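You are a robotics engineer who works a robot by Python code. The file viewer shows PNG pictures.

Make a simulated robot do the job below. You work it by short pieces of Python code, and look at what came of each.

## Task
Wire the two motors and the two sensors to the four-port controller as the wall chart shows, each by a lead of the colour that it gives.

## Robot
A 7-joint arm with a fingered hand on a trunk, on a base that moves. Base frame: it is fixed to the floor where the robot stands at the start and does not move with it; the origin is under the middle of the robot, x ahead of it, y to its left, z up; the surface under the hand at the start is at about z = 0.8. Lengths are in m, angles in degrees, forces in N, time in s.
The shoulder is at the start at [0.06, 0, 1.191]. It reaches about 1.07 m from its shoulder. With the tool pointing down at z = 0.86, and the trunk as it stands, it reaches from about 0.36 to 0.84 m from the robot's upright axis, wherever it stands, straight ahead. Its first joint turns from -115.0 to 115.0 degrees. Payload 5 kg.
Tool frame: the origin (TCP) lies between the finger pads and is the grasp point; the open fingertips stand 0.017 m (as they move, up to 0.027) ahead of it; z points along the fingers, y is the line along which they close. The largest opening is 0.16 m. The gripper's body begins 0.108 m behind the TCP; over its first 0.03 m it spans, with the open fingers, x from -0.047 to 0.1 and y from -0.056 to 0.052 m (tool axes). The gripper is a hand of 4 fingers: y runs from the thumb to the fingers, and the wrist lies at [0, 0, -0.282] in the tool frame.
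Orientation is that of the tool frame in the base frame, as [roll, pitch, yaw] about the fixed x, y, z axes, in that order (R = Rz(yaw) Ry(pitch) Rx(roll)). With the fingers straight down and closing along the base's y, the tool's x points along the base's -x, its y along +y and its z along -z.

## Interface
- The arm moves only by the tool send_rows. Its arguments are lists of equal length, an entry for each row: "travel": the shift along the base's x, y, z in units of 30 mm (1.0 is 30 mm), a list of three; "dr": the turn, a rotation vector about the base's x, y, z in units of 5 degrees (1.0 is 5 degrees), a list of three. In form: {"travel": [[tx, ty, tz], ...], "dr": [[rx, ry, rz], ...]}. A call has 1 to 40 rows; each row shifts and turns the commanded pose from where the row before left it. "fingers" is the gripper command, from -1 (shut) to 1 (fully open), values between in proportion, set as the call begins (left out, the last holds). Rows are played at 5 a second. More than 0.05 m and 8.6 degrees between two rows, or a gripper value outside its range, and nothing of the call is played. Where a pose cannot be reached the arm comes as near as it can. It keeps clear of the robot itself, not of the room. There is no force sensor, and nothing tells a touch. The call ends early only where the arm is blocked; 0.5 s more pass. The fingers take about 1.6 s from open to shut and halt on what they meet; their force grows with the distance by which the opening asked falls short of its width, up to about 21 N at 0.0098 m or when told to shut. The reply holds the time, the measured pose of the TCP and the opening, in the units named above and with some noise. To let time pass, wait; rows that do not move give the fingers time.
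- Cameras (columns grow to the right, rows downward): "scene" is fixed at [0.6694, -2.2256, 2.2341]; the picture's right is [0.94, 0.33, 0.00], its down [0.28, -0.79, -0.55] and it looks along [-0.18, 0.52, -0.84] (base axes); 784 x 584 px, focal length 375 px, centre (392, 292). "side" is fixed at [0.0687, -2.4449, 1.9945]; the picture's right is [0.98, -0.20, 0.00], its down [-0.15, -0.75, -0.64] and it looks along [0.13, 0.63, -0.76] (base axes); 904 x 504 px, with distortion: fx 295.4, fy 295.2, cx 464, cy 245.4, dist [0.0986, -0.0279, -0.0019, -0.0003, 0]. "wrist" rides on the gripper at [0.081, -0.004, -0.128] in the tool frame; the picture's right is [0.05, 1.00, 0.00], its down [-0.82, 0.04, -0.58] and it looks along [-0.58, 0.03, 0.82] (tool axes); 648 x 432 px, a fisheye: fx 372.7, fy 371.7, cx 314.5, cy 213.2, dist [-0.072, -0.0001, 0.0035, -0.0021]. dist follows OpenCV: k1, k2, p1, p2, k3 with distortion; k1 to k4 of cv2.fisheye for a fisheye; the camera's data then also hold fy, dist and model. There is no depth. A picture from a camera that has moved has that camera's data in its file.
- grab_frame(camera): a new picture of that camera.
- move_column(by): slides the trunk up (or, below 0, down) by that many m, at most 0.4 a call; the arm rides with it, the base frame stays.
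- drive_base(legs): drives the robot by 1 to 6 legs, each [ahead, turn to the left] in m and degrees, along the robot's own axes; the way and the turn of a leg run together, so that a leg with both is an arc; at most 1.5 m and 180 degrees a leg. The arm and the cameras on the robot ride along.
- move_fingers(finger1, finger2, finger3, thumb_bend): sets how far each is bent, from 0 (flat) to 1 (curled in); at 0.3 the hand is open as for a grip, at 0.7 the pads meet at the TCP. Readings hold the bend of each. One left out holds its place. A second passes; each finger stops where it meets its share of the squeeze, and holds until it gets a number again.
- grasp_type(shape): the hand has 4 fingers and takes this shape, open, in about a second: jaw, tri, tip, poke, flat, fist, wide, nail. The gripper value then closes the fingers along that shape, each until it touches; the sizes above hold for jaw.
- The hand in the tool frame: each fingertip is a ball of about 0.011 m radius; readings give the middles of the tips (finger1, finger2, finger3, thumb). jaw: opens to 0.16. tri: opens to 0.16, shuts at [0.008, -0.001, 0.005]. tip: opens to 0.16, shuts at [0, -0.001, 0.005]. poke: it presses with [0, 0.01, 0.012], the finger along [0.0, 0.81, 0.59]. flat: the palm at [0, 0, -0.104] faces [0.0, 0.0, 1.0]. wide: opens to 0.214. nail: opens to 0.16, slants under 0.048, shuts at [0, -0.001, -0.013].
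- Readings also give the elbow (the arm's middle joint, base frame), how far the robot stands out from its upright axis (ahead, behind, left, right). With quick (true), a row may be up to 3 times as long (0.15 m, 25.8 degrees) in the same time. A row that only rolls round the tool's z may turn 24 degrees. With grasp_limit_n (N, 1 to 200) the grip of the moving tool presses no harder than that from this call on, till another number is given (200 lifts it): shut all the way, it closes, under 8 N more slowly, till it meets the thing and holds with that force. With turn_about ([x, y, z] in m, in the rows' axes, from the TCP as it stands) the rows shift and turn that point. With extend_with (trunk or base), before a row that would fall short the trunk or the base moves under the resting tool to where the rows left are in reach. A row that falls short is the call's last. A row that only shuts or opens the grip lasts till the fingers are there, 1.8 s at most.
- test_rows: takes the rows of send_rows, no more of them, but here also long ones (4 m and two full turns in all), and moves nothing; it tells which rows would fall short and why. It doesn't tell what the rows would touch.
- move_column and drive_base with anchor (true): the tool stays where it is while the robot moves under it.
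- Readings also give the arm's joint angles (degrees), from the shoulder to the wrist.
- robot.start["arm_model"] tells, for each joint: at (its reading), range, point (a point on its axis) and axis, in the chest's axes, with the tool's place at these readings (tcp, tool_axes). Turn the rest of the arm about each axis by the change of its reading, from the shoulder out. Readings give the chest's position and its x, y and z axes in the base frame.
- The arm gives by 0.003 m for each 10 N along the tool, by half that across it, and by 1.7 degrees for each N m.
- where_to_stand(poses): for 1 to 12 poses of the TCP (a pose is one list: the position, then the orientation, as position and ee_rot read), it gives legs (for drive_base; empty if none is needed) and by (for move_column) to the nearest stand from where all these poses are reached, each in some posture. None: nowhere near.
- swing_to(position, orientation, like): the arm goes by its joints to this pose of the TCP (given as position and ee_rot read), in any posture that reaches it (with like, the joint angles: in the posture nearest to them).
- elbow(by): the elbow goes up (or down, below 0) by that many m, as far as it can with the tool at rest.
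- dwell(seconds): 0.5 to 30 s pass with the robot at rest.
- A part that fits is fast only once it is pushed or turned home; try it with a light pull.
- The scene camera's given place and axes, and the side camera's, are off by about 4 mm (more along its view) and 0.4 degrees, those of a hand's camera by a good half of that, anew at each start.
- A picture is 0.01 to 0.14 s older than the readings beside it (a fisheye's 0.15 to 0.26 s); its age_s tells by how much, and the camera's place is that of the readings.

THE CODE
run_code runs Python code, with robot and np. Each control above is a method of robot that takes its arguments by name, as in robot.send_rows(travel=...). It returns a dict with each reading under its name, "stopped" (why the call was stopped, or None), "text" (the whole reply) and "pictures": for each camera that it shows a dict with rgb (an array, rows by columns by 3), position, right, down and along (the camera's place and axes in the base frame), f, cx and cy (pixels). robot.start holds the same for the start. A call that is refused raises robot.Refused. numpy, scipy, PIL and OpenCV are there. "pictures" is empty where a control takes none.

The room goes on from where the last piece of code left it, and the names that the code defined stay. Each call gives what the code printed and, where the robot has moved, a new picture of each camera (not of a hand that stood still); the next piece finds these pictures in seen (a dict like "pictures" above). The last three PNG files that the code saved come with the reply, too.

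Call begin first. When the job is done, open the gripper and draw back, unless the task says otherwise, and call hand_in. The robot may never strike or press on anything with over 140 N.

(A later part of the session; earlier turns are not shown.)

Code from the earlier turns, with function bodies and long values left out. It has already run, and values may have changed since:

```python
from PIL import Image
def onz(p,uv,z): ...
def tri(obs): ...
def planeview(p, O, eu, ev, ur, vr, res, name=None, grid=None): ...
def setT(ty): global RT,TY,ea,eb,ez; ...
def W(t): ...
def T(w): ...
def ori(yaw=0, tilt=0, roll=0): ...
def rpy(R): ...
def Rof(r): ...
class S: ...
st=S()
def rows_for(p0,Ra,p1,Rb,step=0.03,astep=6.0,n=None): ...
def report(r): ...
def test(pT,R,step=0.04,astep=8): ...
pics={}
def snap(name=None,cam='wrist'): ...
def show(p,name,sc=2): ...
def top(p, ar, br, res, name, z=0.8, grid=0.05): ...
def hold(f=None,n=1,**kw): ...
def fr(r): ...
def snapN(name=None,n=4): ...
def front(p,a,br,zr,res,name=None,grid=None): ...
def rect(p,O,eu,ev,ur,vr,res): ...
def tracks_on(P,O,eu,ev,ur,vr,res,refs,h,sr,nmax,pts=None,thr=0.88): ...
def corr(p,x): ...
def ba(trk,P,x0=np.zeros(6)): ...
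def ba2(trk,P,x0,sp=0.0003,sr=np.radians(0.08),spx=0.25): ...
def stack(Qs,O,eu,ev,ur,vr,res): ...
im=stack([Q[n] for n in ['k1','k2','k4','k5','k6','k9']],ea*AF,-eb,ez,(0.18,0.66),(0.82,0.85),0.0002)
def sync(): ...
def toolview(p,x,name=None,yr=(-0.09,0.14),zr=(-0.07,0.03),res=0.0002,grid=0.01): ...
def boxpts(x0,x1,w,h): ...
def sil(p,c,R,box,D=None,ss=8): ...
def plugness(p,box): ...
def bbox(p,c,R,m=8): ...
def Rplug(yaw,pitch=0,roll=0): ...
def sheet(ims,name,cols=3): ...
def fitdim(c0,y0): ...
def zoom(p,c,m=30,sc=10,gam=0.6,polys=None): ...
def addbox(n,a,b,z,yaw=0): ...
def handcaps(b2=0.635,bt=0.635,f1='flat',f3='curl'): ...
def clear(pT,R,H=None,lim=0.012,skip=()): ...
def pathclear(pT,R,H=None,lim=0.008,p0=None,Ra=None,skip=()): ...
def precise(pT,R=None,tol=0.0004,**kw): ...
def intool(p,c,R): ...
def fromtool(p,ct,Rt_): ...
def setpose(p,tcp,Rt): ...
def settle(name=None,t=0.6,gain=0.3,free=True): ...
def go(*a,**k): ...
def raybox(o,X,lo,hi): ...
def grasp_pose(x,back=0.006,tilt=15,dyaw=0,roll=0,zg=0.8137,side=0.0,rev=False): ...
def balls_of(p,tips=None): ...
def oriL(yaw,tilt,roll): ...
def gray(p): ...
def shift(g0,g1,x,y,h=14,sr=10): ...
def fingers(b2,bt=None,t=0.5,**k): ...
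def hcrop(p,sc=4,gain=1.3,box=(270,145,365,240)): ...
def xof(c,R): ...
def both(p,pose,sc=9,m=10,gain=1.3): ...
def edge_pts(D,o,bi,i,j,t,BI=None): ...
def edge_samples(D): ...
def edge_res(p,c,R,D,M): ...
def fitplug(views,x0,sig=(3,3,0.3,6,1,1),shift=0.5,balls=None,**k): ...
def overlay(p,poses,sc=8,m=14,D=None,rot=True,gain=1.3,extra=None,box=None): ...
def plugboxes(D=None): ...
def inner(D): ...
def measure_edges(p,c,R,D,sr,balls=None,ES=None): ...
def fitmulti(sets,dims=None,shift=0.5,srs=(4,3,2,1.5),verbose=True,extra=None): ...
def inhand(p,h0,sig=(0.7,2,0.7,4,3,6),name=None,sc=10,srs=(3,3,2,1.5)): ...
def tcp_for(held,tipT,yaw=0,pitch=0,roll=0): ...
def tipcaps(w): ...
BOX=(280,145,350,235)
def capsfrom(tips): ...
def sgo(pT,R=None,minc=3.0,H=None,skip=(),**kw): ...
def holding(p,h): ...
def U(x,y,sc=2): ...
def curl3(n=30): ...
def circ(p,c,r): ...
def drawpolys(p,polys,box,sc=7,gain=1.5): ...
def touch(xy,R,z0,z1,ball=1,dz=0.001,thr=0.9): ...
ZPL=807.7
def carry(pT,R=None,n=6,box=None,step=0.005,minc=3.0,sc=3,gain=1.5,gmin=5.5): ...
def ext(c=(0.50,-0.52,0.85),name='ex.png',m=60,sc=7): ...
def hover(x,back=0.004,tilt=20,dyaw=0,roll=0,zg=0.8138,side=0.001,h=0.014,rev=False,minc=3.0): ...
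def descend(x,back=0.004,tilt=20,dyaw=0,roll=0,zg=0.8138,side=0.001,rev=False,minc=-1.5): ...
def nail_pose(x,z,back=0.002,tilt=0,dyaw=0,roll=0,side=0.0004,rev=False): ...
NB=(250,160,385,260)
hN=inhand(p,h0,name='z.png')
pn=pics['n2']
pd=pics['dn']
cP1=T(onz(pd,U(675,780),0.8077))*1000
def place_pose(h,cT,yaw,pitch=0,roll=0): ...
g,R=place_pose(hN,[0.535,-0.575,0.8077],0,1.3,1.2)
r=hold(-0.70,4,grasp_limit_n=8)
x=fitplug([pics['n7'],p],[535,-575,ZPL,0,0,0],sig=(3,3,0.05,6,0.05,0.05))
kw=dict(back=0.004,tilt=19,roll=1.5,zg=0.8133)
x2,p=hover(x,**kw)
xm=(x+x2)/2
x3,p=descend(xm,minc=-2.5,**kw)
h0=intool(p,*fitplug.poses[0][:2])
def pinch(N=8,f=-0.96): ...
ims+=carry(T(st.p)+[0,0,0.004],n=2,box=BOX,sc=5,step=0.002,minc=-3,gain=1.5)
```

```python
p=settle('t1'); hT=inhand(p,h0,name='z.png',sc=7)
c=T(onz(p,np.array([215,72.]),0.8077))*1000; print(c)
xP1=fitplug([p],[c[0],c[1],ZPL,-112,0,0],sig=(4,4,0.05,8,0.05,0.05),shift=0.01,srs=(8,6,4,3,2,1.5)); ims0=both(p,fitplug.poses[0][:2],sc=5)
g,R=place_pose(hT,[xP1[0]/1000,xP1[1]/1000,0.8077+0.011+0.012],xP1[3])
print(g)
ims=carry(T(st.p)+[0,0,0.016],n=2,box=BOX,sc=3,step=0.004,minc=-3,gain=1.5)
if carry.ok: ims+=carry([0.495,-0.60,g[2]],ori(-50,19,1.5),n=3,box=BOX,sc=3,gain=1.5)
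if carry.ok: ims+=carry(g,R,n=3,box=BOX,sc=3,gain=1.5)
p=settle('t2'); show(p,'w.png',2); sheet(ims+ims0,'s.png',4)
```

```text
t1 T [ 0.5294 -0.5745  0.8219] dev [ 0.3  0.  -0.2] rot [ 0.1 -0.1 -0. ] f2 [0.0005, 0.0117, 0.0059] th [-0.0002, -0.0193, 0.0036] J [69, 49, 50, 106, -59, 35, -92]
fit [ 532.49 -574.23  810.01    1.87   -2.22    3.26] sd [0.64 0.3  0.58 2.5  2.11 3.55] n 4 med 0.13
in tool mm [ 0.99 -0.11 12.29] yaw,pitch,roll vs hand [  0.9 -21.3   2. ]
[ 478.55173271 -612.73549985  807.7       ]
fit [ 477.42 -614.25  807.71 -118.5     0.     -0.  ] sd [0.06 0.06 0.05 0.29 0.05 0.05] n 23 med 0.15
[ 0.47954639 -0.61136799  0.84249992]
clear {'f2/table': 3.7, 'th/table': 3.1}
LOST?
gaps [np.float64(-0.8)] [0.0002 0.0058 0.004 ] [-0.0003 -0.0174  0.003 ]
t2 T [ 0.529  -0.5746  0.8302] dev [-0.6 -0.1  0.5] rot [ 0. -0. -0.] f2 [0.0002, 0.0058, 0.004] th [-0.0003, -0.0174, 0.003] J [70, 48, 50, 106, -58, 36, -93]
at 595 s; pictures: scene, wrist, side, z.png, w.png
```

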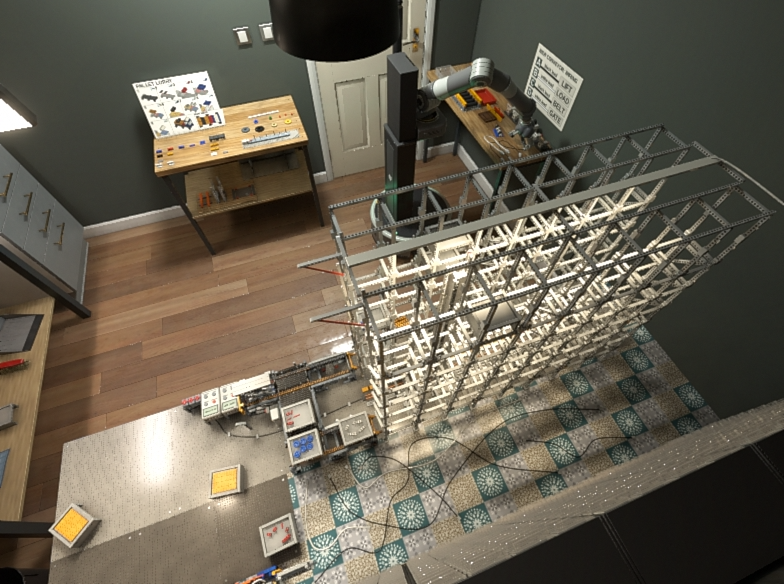

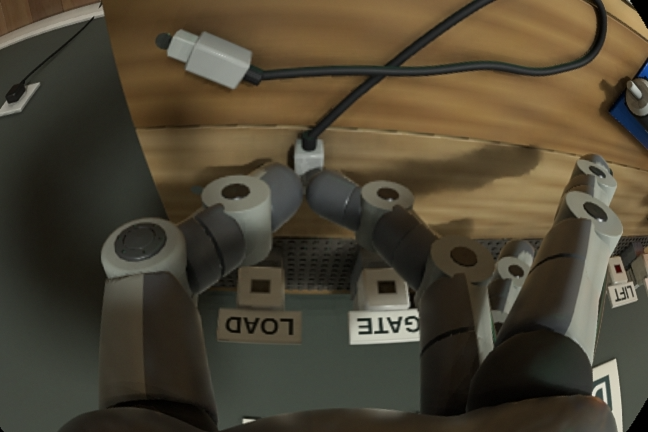

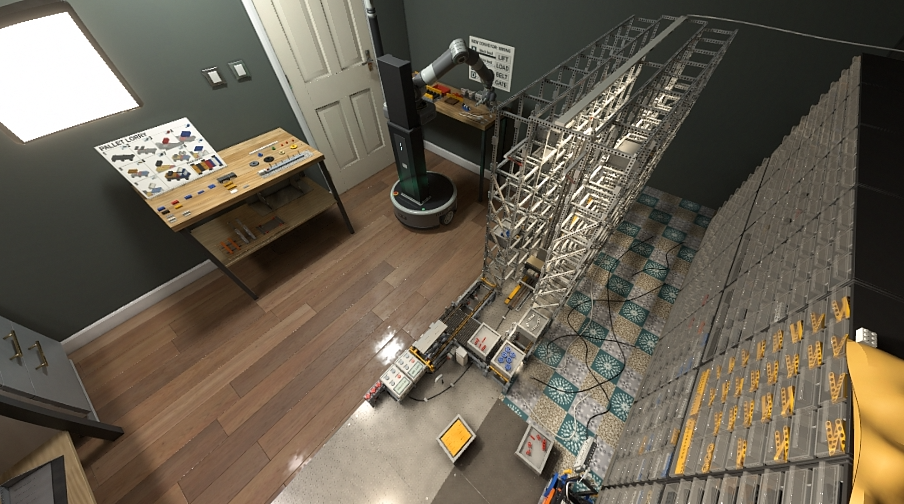

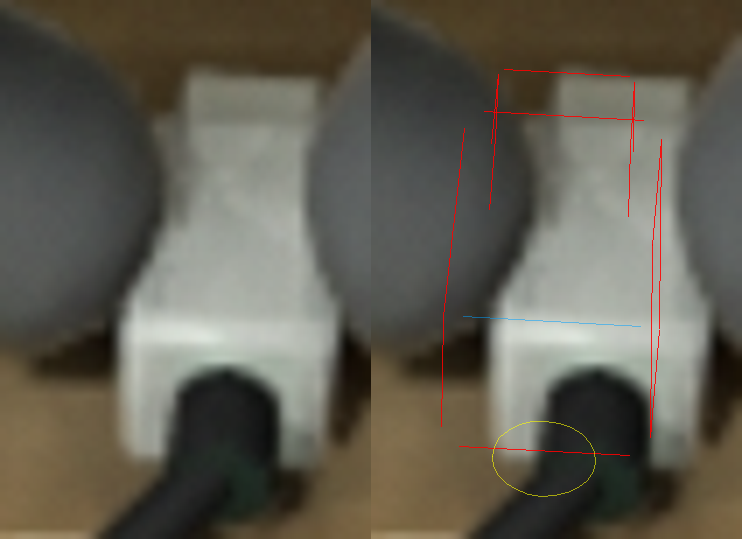

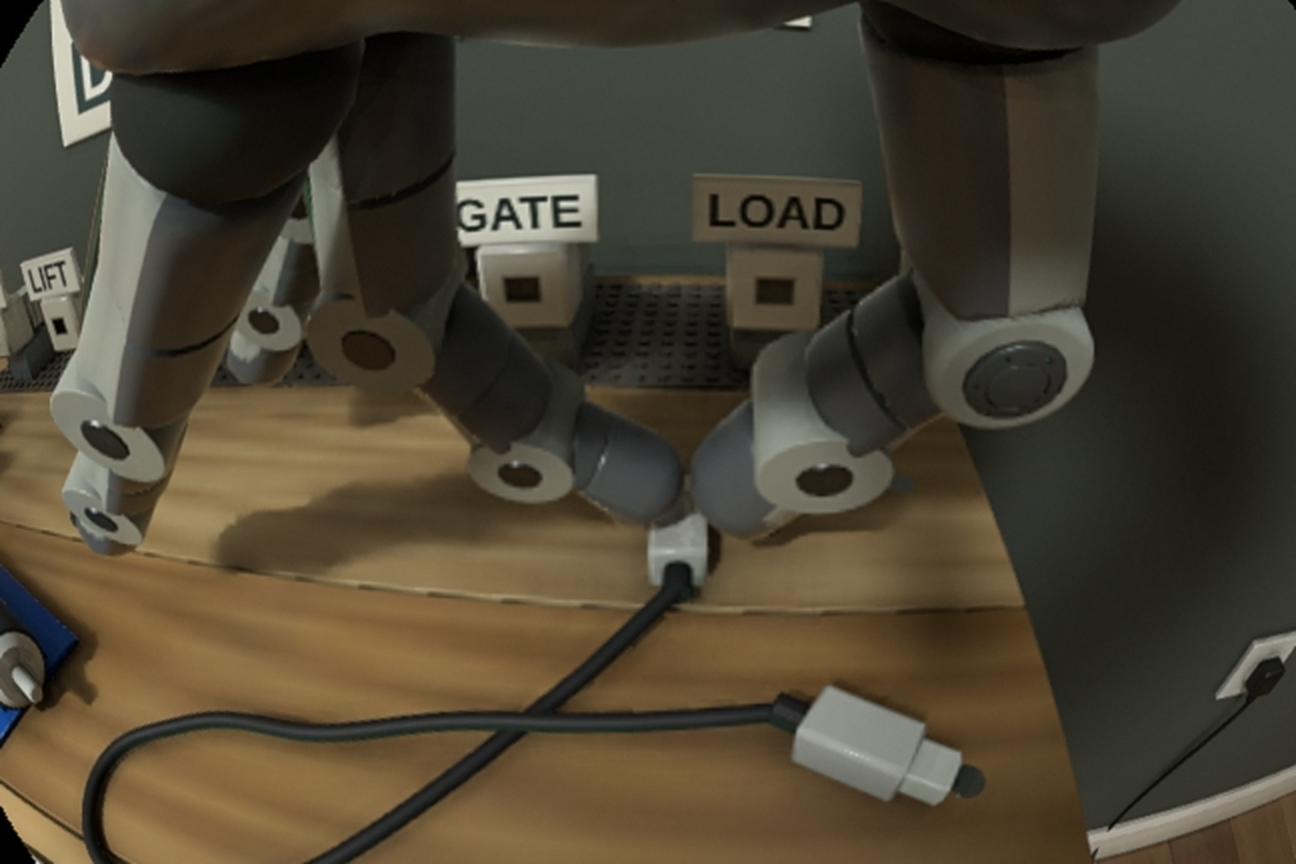

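```python
go(T(st.p)+[0,0,0.012],step=0.004)
r=hold(-0.70,4); fr(r)
sgo([0.53,-0.575,0.842],ori(0,0),step=0.01,astep=4); p=settle('t3')
x=fitplug([p],[533,-576,ZPL,0,0,0],sig=(4,4,0.05,8,0.05,0.05),shift=0.01,srs=(7,5,4,3,2,1.5)); ims=[both(p,fitplug.poses[0][:2],sc=5)[1]]
kw=dict(back=0.002,tilt=0,roll=0,zg=0.8135)
x2,p=hover(x,h=0.010,**kw); xm=(x+x2)/2
x3,p=descend(xm,minc=-2.5,**kw); h0=intool(p,*fitplug.poses[0][:2]); print(h0[0]*1000)
ims+=[hcrop(p,5,1.2,BOX)]
pinch(7); ims.append(hcrop(snap(),5,1.2,BOX))
ims+=carry(T(st.p)+[0,0,0.024],n=3,box=BOX,sc=5,step=0.004,minc=-3,gain=1.2)
sheet(ims,'s.png',4)
```

```text
w 0.0232 bend [0.0, 0.64, 0.01, 0.65] tips [[0.0304, 0.1252, -0.0157], [-0.0006, 0.0219, 0.0058], [-0.0307, 0.1247, -0.0148], [0.0006, -0.0245, 0.004]] None
t3 T [ 0.5301 -0.5747  0.842 ] dev [ 0.2  0.6 -0.1] rot [ 0.  -0.3 -0. ] f2 [-0.0006, 0.0219, 0.0058] th [0.0006, -0.0245, 0.004] J [57, 51, 45, 90, -59, 66, -106]
fit [ 534.76 -577.37  807.71    1.65    0.      0.  ] sd [0.14 0.04 0.05 0.21 0.05 0.05] n 40 med 0.34
hov T [ 0.5329 -0.5761  0.8281] dev [ 0.3  0.6 -0.7] rot [ 0.2  0.3 -0.1] f2 [-0.0006, 0.0219, 0.0058] th [0.0006, -0.0245, 0.004] J [56, 53, 44, 88, -60, 66, -108]
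fit [ 532.98 -578.    807.7     2.06   -0.     -0.  ] sd [0.11 0.04 0.05 0.22 0.05 0.05] n 31 med 0.24
clear {'f2/table': 4.7, 'th/table': 4.5}
clear {'f2/table': -0.3, 'th/table': -0.5}
dn T [ 0.5315 -0.5765  0.819 ] dev [-0.6  0.5  1. ] rot [ 0.2  0.3 -0.4] f2 [-0.0006, 0.0219, 0.0058] th [-0.0006, -0.0251, 0.0038] J [56, 53, 44, 88, -60, 65, -107]
fit [ 532.99 -576.94  807.69    1.86   -0.      0.  ] sd [0.12 0.04 0.05 0.21 0.05 0.05] n 31 med 0.23
[-1.52038244 -0.53813602 11.2772508 ]
w 0.0097 bend [0.15, 0.68, 0.15, 0.68] tips [[0.0295, 0.1089, -0.0028], [-0.0001, 0.0154, 0.0058], [-0.0296, 0.109, -0.0024], [0.0003, -0.0171, 0.0042]] None
w 0.1222 bend [0.08, 0.68, 0.09, 0.68] tips [[0.0299, 0.1167, -0.0078], [-0.0001, 0.0154, 0.0058], [-0.03, 0.1161, -0.0077], [0.0003, -0.0171, 0.0042]] None
w 0.1298 bend [0.02, 0.68, 0.03, 0.68] tips [[0.0299, 0.1251, -0.0138], [-0.0001, 0.0154, 0.0058], [-0.0298, 0.1224, -0.014], [0.0003, -0.0171, 0.0042]] None
clear {'f2/table': -0.3, 'th/table': -0.7}
gaps [np.float64(8.5), np.float64(8.5), np.float64(8.5)] [-0.0001  0.0154  0.0058] [ 0.0003 -0.0171  0.0042]
at 609 s; pictures: scene, wrist, side, s.png
```

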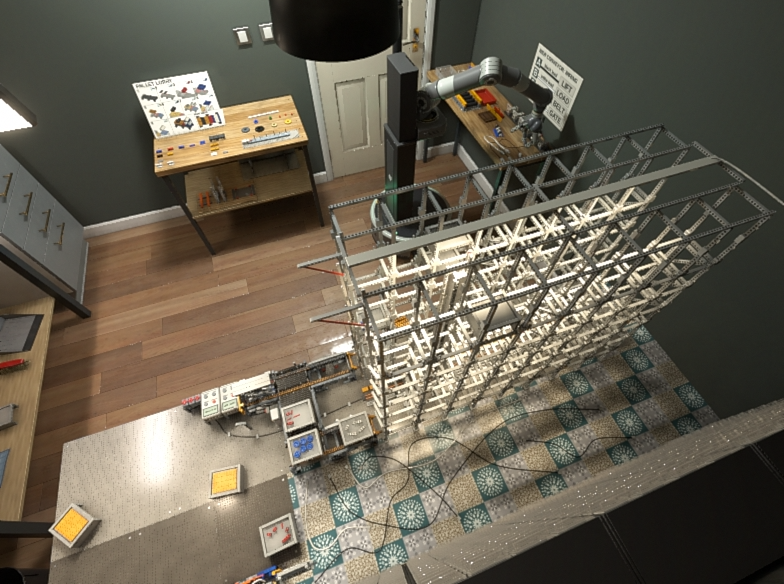

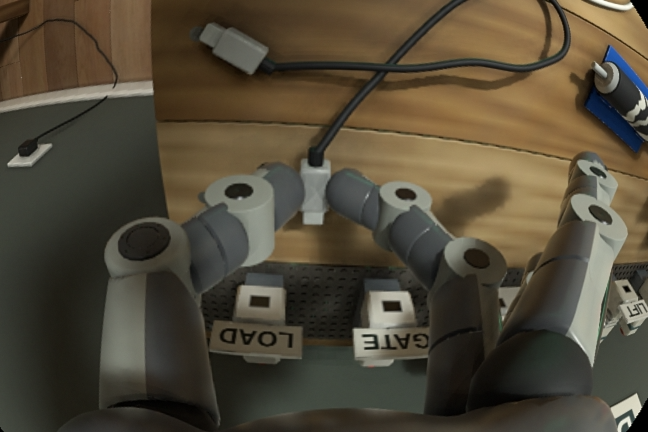

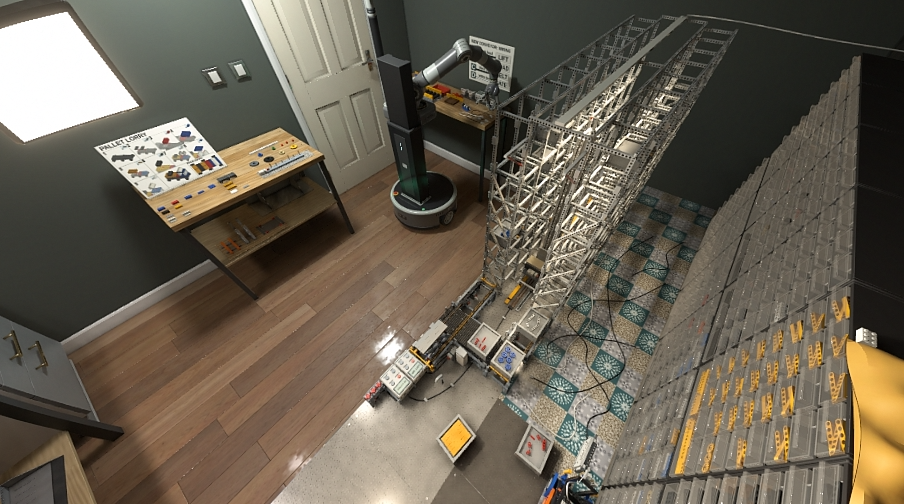

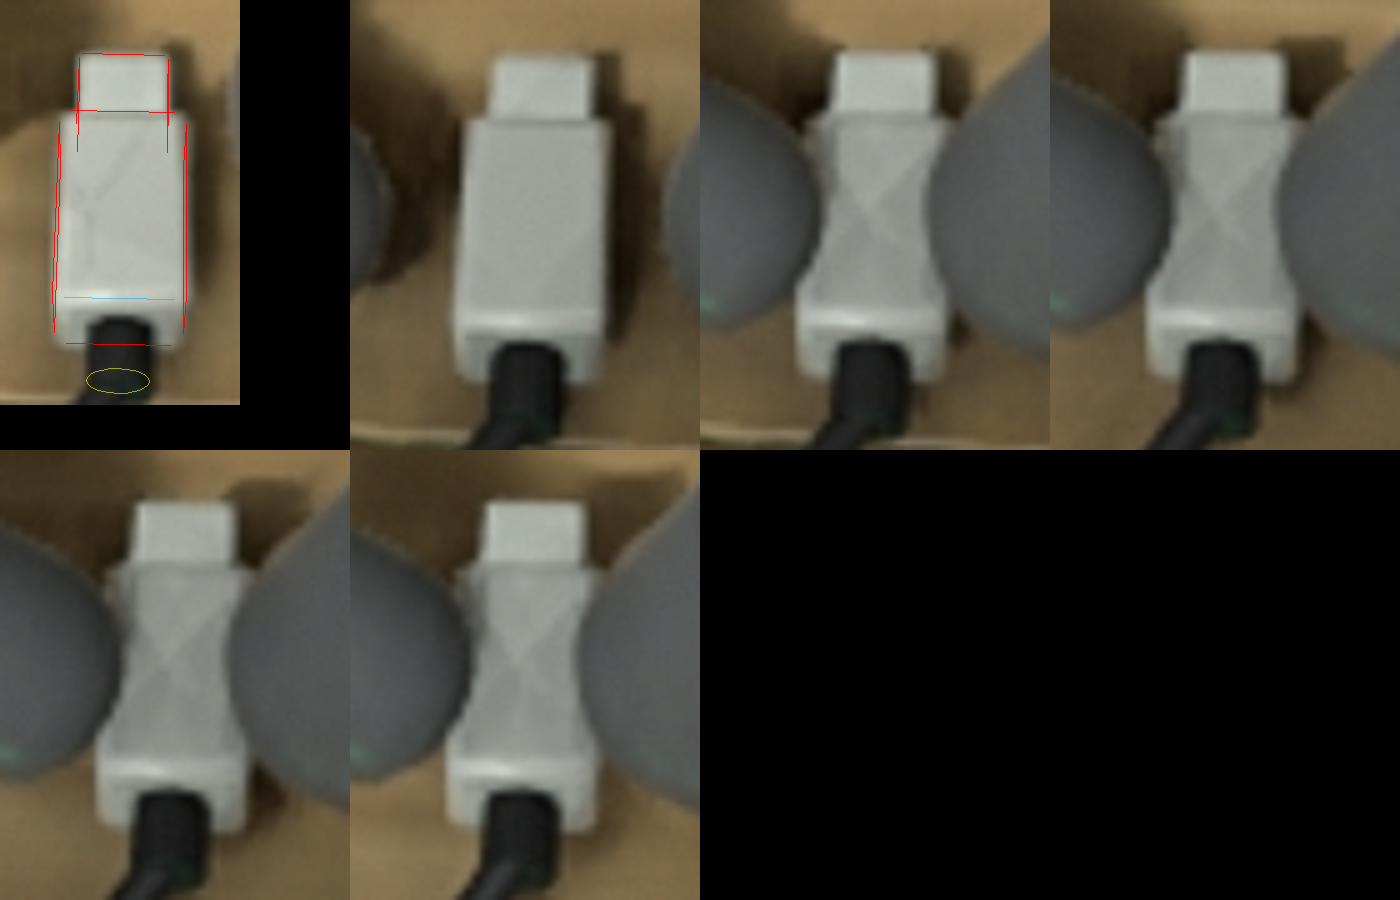

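```python
p=settle('t4'); hT=inhand(p,h0,sig=(0.7,2,0.3,4,1,2))
xP1=fitplug([p,pics['t3']],[477.4,-614.2,ZPL,-118.5,0,0],sig=(3,3,0.05,8,0.05,0.05),srs=(6,4,3,2,1.5)); ims0=both(p,fitplug.poses[0][:2],sc=4)
g,R=place_pose(hT,[xP1[0]/1000,xP1[1]/1000,0.8077+0.011+0.012],xP1[3]); print(g)
ims=carry([0.495,-0.60,g[2]],ori(-50,0,0),n=3,box=BOX,sc=3,gain=1.5,gmin=6.5)
if carry.ok: ims+=carry(g,R,n=3,box=BOX,sc=3,gain=1.5,gmin=6.5)
p=settle('t5'); show(p,'w.png',2); sheet(ims+ims0,'s.png',4)
```

```text
t4 T [ 0.5315 -0.5768  0.8426] dev [-0.6 -0.1  0.2] rot [ 0.2  0.3 -0.4] f2 [-0.0001, 0.0154, 0.0058] th [0.0003, -0.0171, 0.0042] J [56, 52, 45, 88, -59, 68, -108]
fit [ 533.27 -576.7   831.44    2.34    0.78    0.11] sd [0.21 0.06 0.28 0.25 0.78 1.07] n 15 med 0.14
in tool mm [-1.8   0.   11.17] yaw,pitch,roll vs hand [ 0.8  1.  -0.1]
fit [ 478.39 -613.79  807.71 -119.93    0.     -0.01] sd [0.36 0.36 0.05 0.24 0.05 0.05] n 52 med 0.26
[ 0.47919472 -0.6124109   0.84189688]
clear {'f3/GATElab': -12.5, 'f3/GATE': -8.6, 'f3/GATEbody': -7.0}
Traceback (most recent call last):
  File "code90", line 5, in <module>
    ims=carry([0.495,-0.60,g[2]],ori(-50,0,0),n=3,box=BOX,sc=3,gain=1.5,gmin=6.5)
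  File "code64", line 5, in carry
    if c and min(c.values())<minc: raise RuntimeError('too close')
                                   ^^^^^^^^^^^^^^^^^^^^^^^^^^^^^^^
RuntimeError: too close
at 610 s; pictures: scene, wrist, side
```

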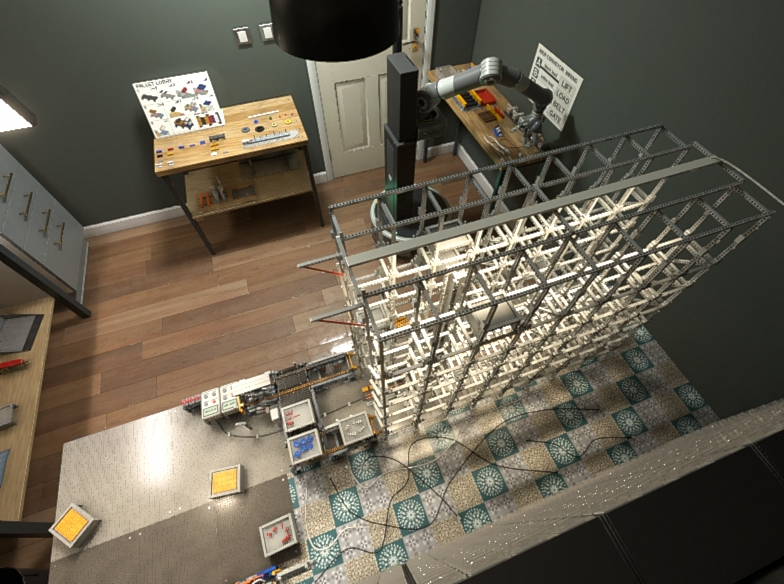

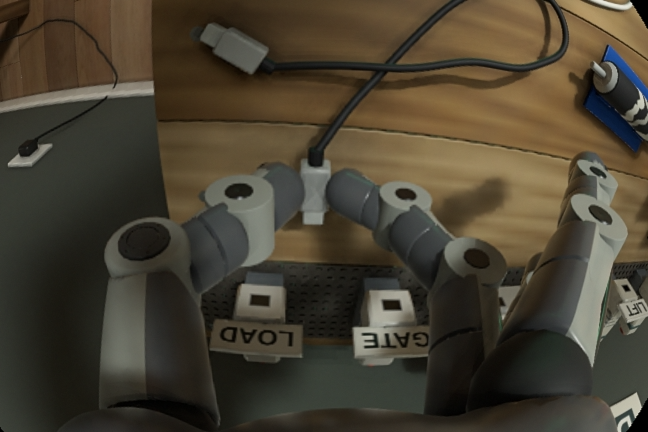

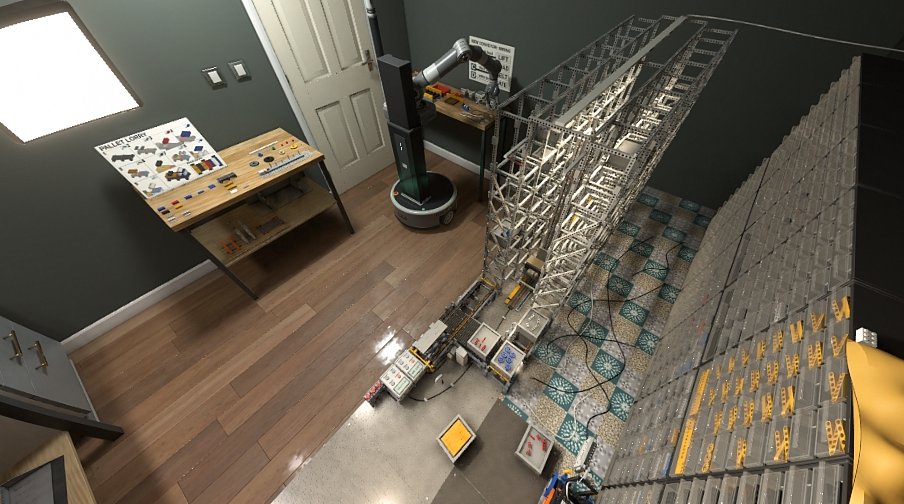

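```python
ims=carry([0.50,-0.595,0.884],ori(0,0,0),n=2,box=BOX,sc=3,gain=1.5,gmin=6.5)
if carry.ok: ims+=carry([g[0],g[1],0.884],R,n=4,box=BOX,sc=3,gain=1.5,gmin=6.5)
if carry.ok: ims+=carry(g+[0,0,0.012],R,n=2,box=BOX,sc=3,gain=1.5,gmin=6.5)
p=settle('t5'); show(p,'w.png',2); sheet(ims,'s.png',4)
```

```text
gaps [np.float64(8.5), np.float64(8.5)] [-0.0001  0.0154  0.0058] [ 0.0003 -0.0171  0.0042]
gaps [np.float64(8.5), np.float64(8.5), np.float64(8.5), np.float64(8.5)] [-0.0001  0.0154  0.0058] [ 0.0003 -0.0171  0.0042]
gaps [np.float64(8.5), np.float64(8.5)] [-0.0001  0.0154  0.0058] [ 0.0003 -0.0171  0.0042]
t5 T [ 0.4797 -0.611   0.8542] dev [1.  2.8 0.5] rot [-0.1  0.  -0.1] f2 [-0.0001, 0.0154, 0.0058] th [0.0003, -0.0171, 0.0042] J [52, 40, 26, 96, -36, 57, 0]
at 630 s; pictures: scene, wrist, side, w.png, s.png
```

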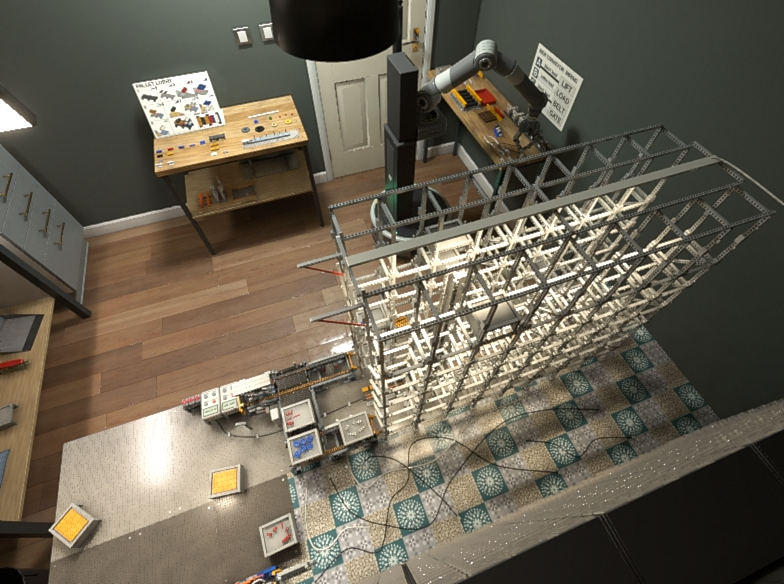

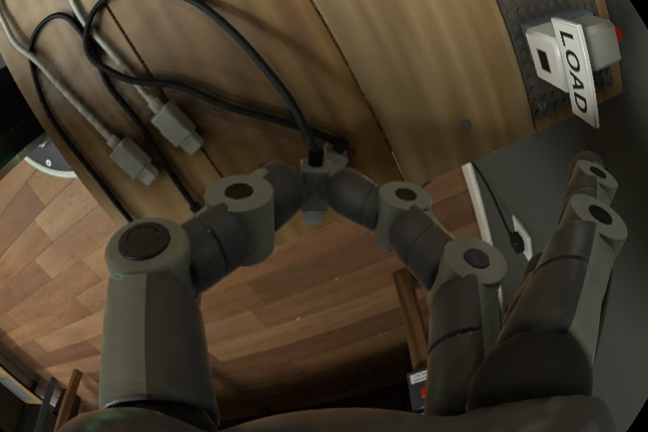

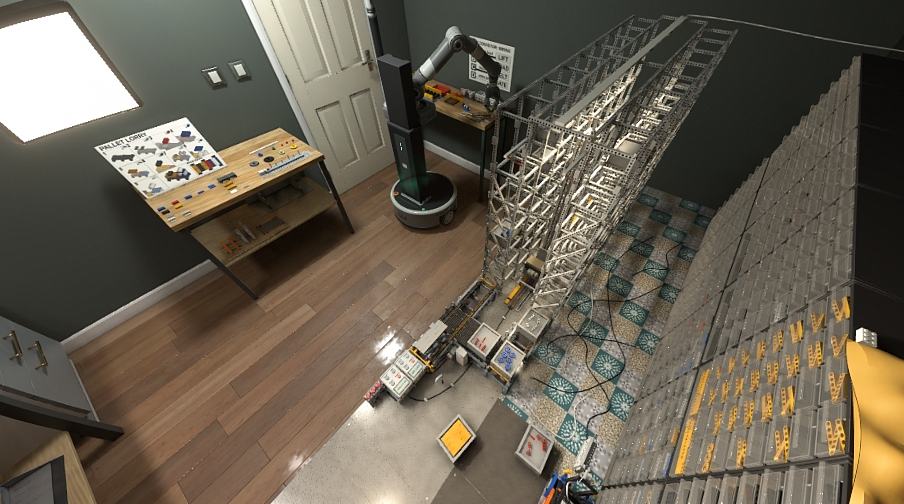

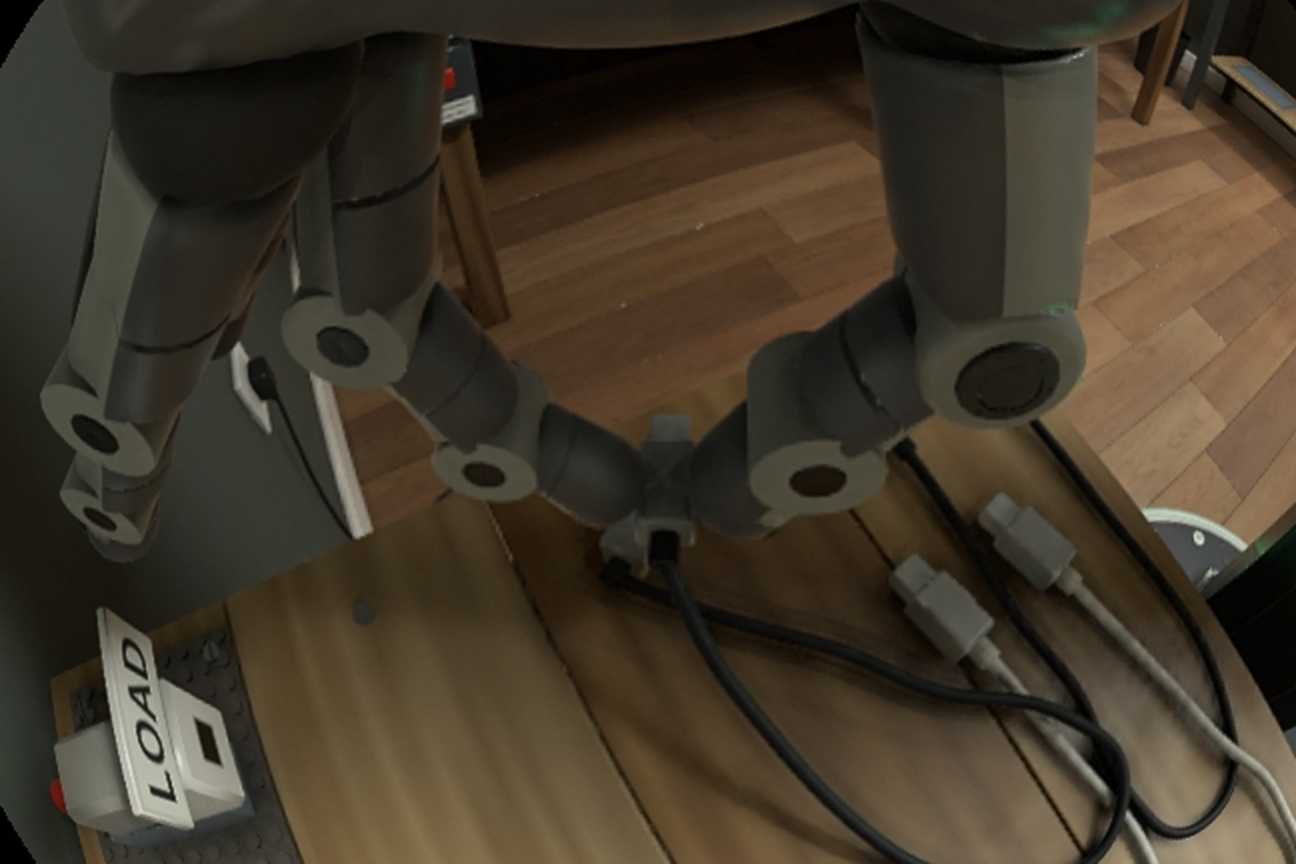

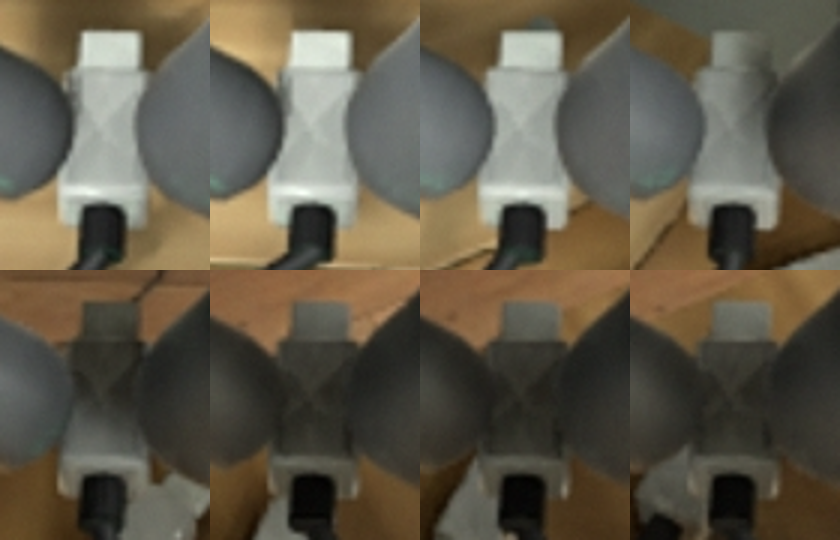

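```python
ims=carry([0.50,-0.575,0.885],ori(-110,0,0),n=2,box=BOX,sc=3,gain=1.5,gmin=6.5)
p=settle('t6'); 
im=Image.fromarray((np.clip(p['rgb']/255.*1.5,0,1)**0.8*255).astype(np.uint8)).rotate(180).resize((1296,864),Image.LANCZOS); im.save('w.png'); ext(c=(0.46,-0.55,0.83),m=45,sc=9)
```

```text
clear {'f1/LOADlab': -6.4, 'f1/LOADbody': 5.9}
Traceback (most recent call last):
  File "code92", line 2, in <module>
    ims=carry([0.50,-0.575,0.885],ori(-110,0,0),n=2,box=BOX,sc=3,gain=1.5,gmin=6.5)
  File "code64", line 5, in carry
    if c and min(c.values())<minc: raise RuntimeError('too close')
                                   ^^^^^^^^^^^^^^^^^^^^^^^^^^^^^^^
RuntimeError: too close
at 630 s; pictures: none, as the robot has not moved
```

```python
def bright(p,name,g=1.4,sc=2):
    Image.fromarray((np.clip(p['rgb']/255.*g,0,1)**0.8*255).astype(np.uint8)).rotate(180).resize((int(648*sc),int(432*sc)),Image.LANCZOS).save(name)
ims=carry([0.478,-0.61,0.885],None,n=1,box=BOX,sc=3,gain=1.5,gmin=6.5)
ims=carry([0.485,-0.57,0.885],ori(-105,0,0),n=2,box=BOX,sc=3,gain=1.5,gmin=6.5)
p=settle('t6'); bright(p,'w.png'); ext(c=(0.46,-0.55,0.83),m=45,sc=9)
```

```text
gaps [np.float64(8.5)] [-0.0001  0.0154  0.0058] [ 0.0003 -0.0171  0.0042]
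gaps [np.float64(8.5), np.float64(8.5)] [-0.0001  0.0154  0.0058] [ 0.0003 -0.0171  0.0042]
t6 T [ 0.4842 -0.569   0.8858] dev [-1.6  1.9  1.5] rot [ 0.1  0.3 -0. ] f2 [-0.0001, 0.0154, 0.0058] th [0.0003, -0.0171, 0.0042] J [52, 37, 32, 98, -40, 61, -10]
at 635 s; pictures: scene, wrist, side, w.png, ex.png
```

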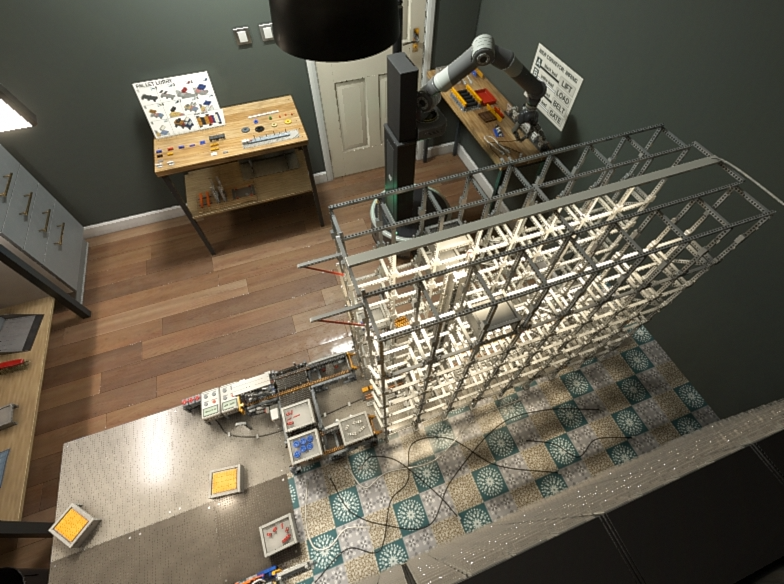

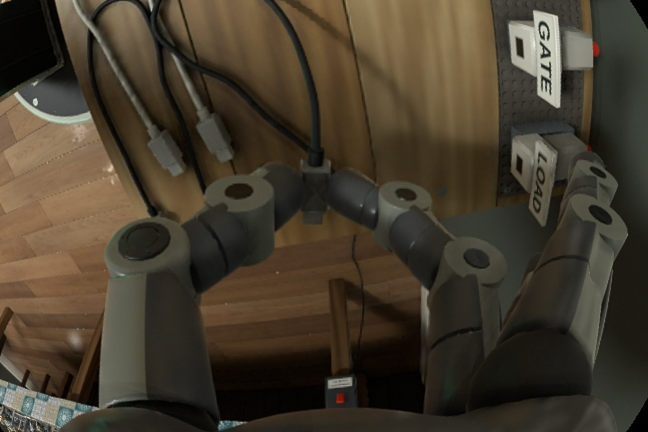

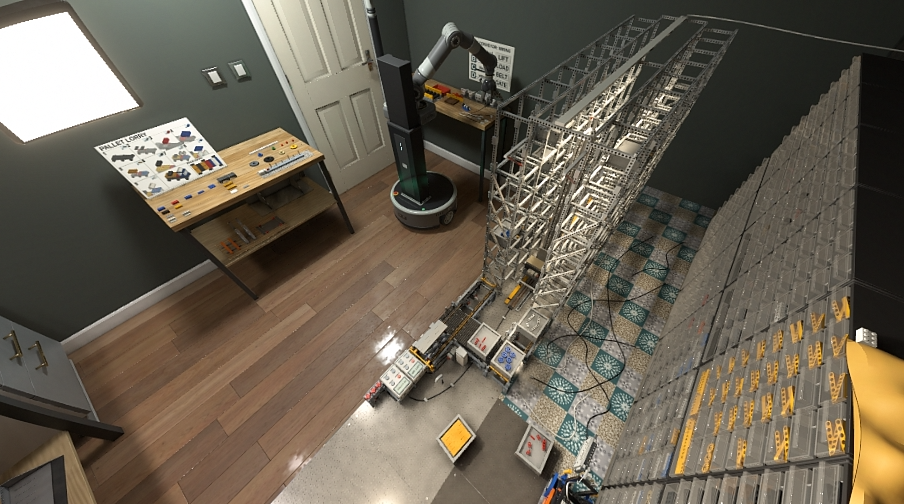

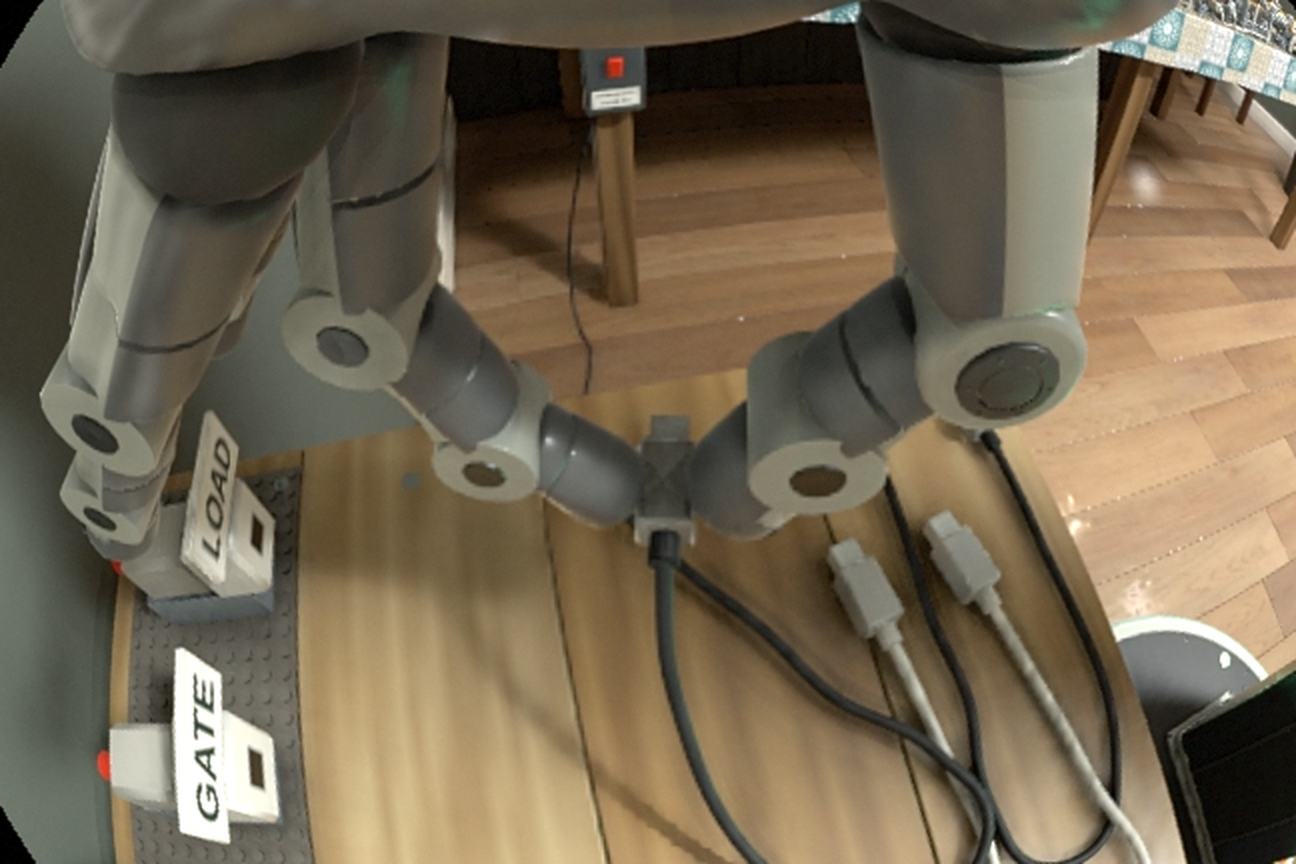

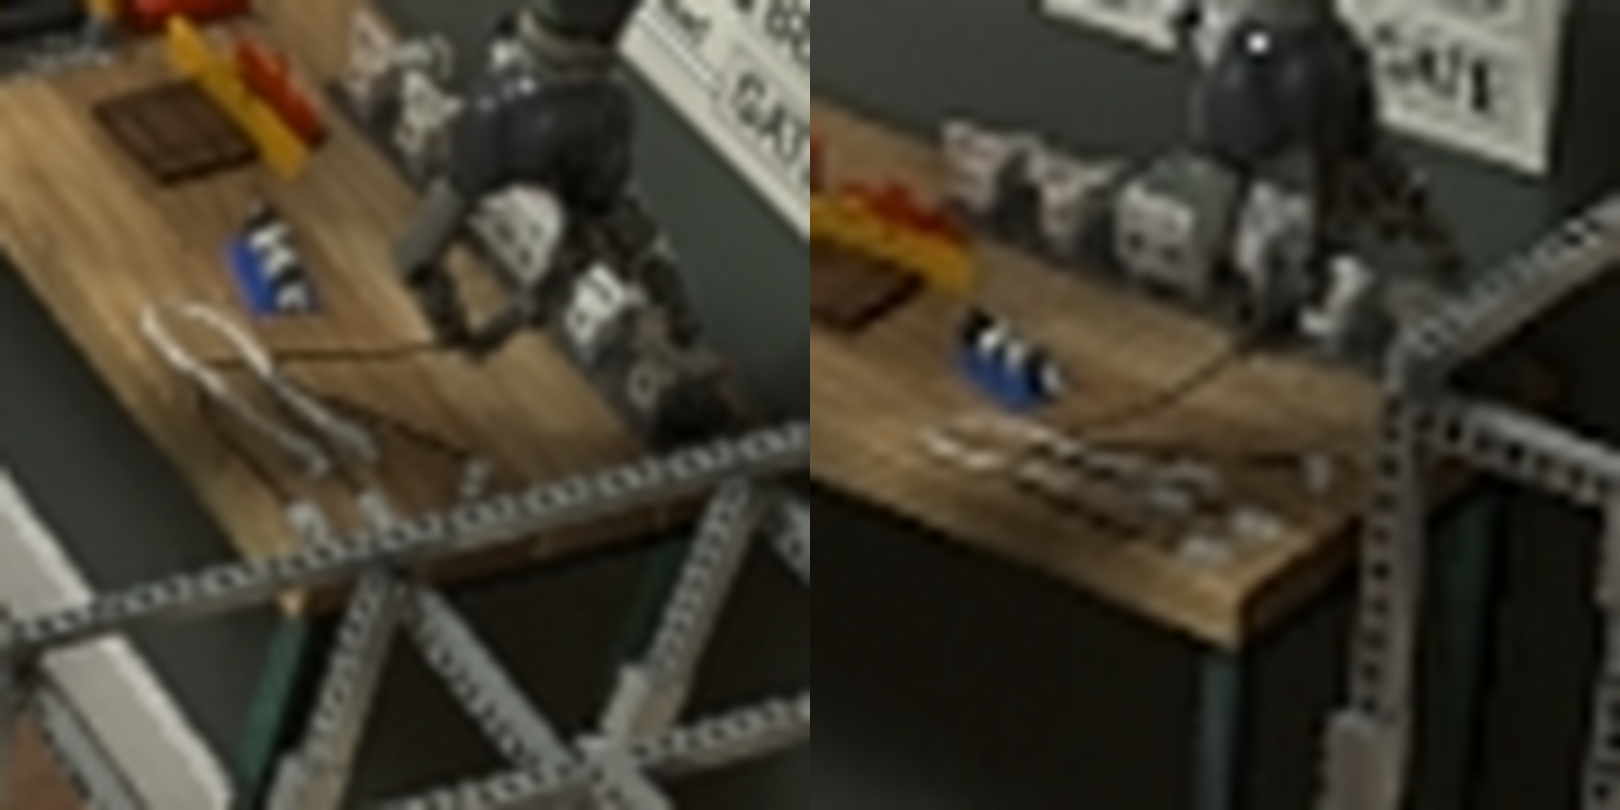

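```python
vs=[pics['c2_7'],pics['c2_6'],pics['p2a']]
xB=fitplug(vs,[401,-627,ZPL,-88,0,0],sig=(3,3,0.05,5,0.05,0.05),srs=(6,4,3,2,1.5)); ims0=[both(v,fitplug.poses[i][:2],sc=5)[1] for i,v in enumerate(vs)]
g,R=place_pose(hT,[xB[0]/1000,xB[1]/1000,0.8077+0.011],xB[3]); print(g)
ims=carry([0.44,-0.62,0.882],R,n=2,box=BOX,sc=3,gain=1.5,gmin=6.5)
if carry.ok: ims+=carry(g+[0.0,-0.012,0.030],R,n=2,box=BOX,sc=3,gain=1.5,gmin=6.5)
p=settle('t7'); bright(p,'w.png')
ims0.append(overlay(p,[(W(xB[:3]/1000),Rplug(xB[3]))],sc=5,gain=2))
sheet(ims0,'s.png',4)
```

```text
fit [ 399.96 -623.62  807.7   -90.23    0.      0.01] sd [0.3  0.32 0.05 0.29 0.05 0.05] n 54 med 0.34
[ 0.39997886 -0.62201627  0.82989688]
gaps [np.float64(8.5), np.float64(8.5)] [-0.0001  0.0154  0.0058] [ 0.0003 -0.0171  0.0042]
gaps [np.float64(8.5), np.float64(8.5)] [-0.0001  0.0154  0.0058] [ 0.0003 -0.0171  0.0042]
t7 T [ 0.4001 -0.634   0.8603] dev [ 0.2 -0.   0.9] rot [-0.   0.  -0.3] f2 [-0.0001, 0.0154, 0.0058] th [0.0003, -0.0171, 0.0042] J [66, 36, 34, 106, -40, 55, -30]
at 642 s; pictures: scene, wrist, side, w.png, s.png
```

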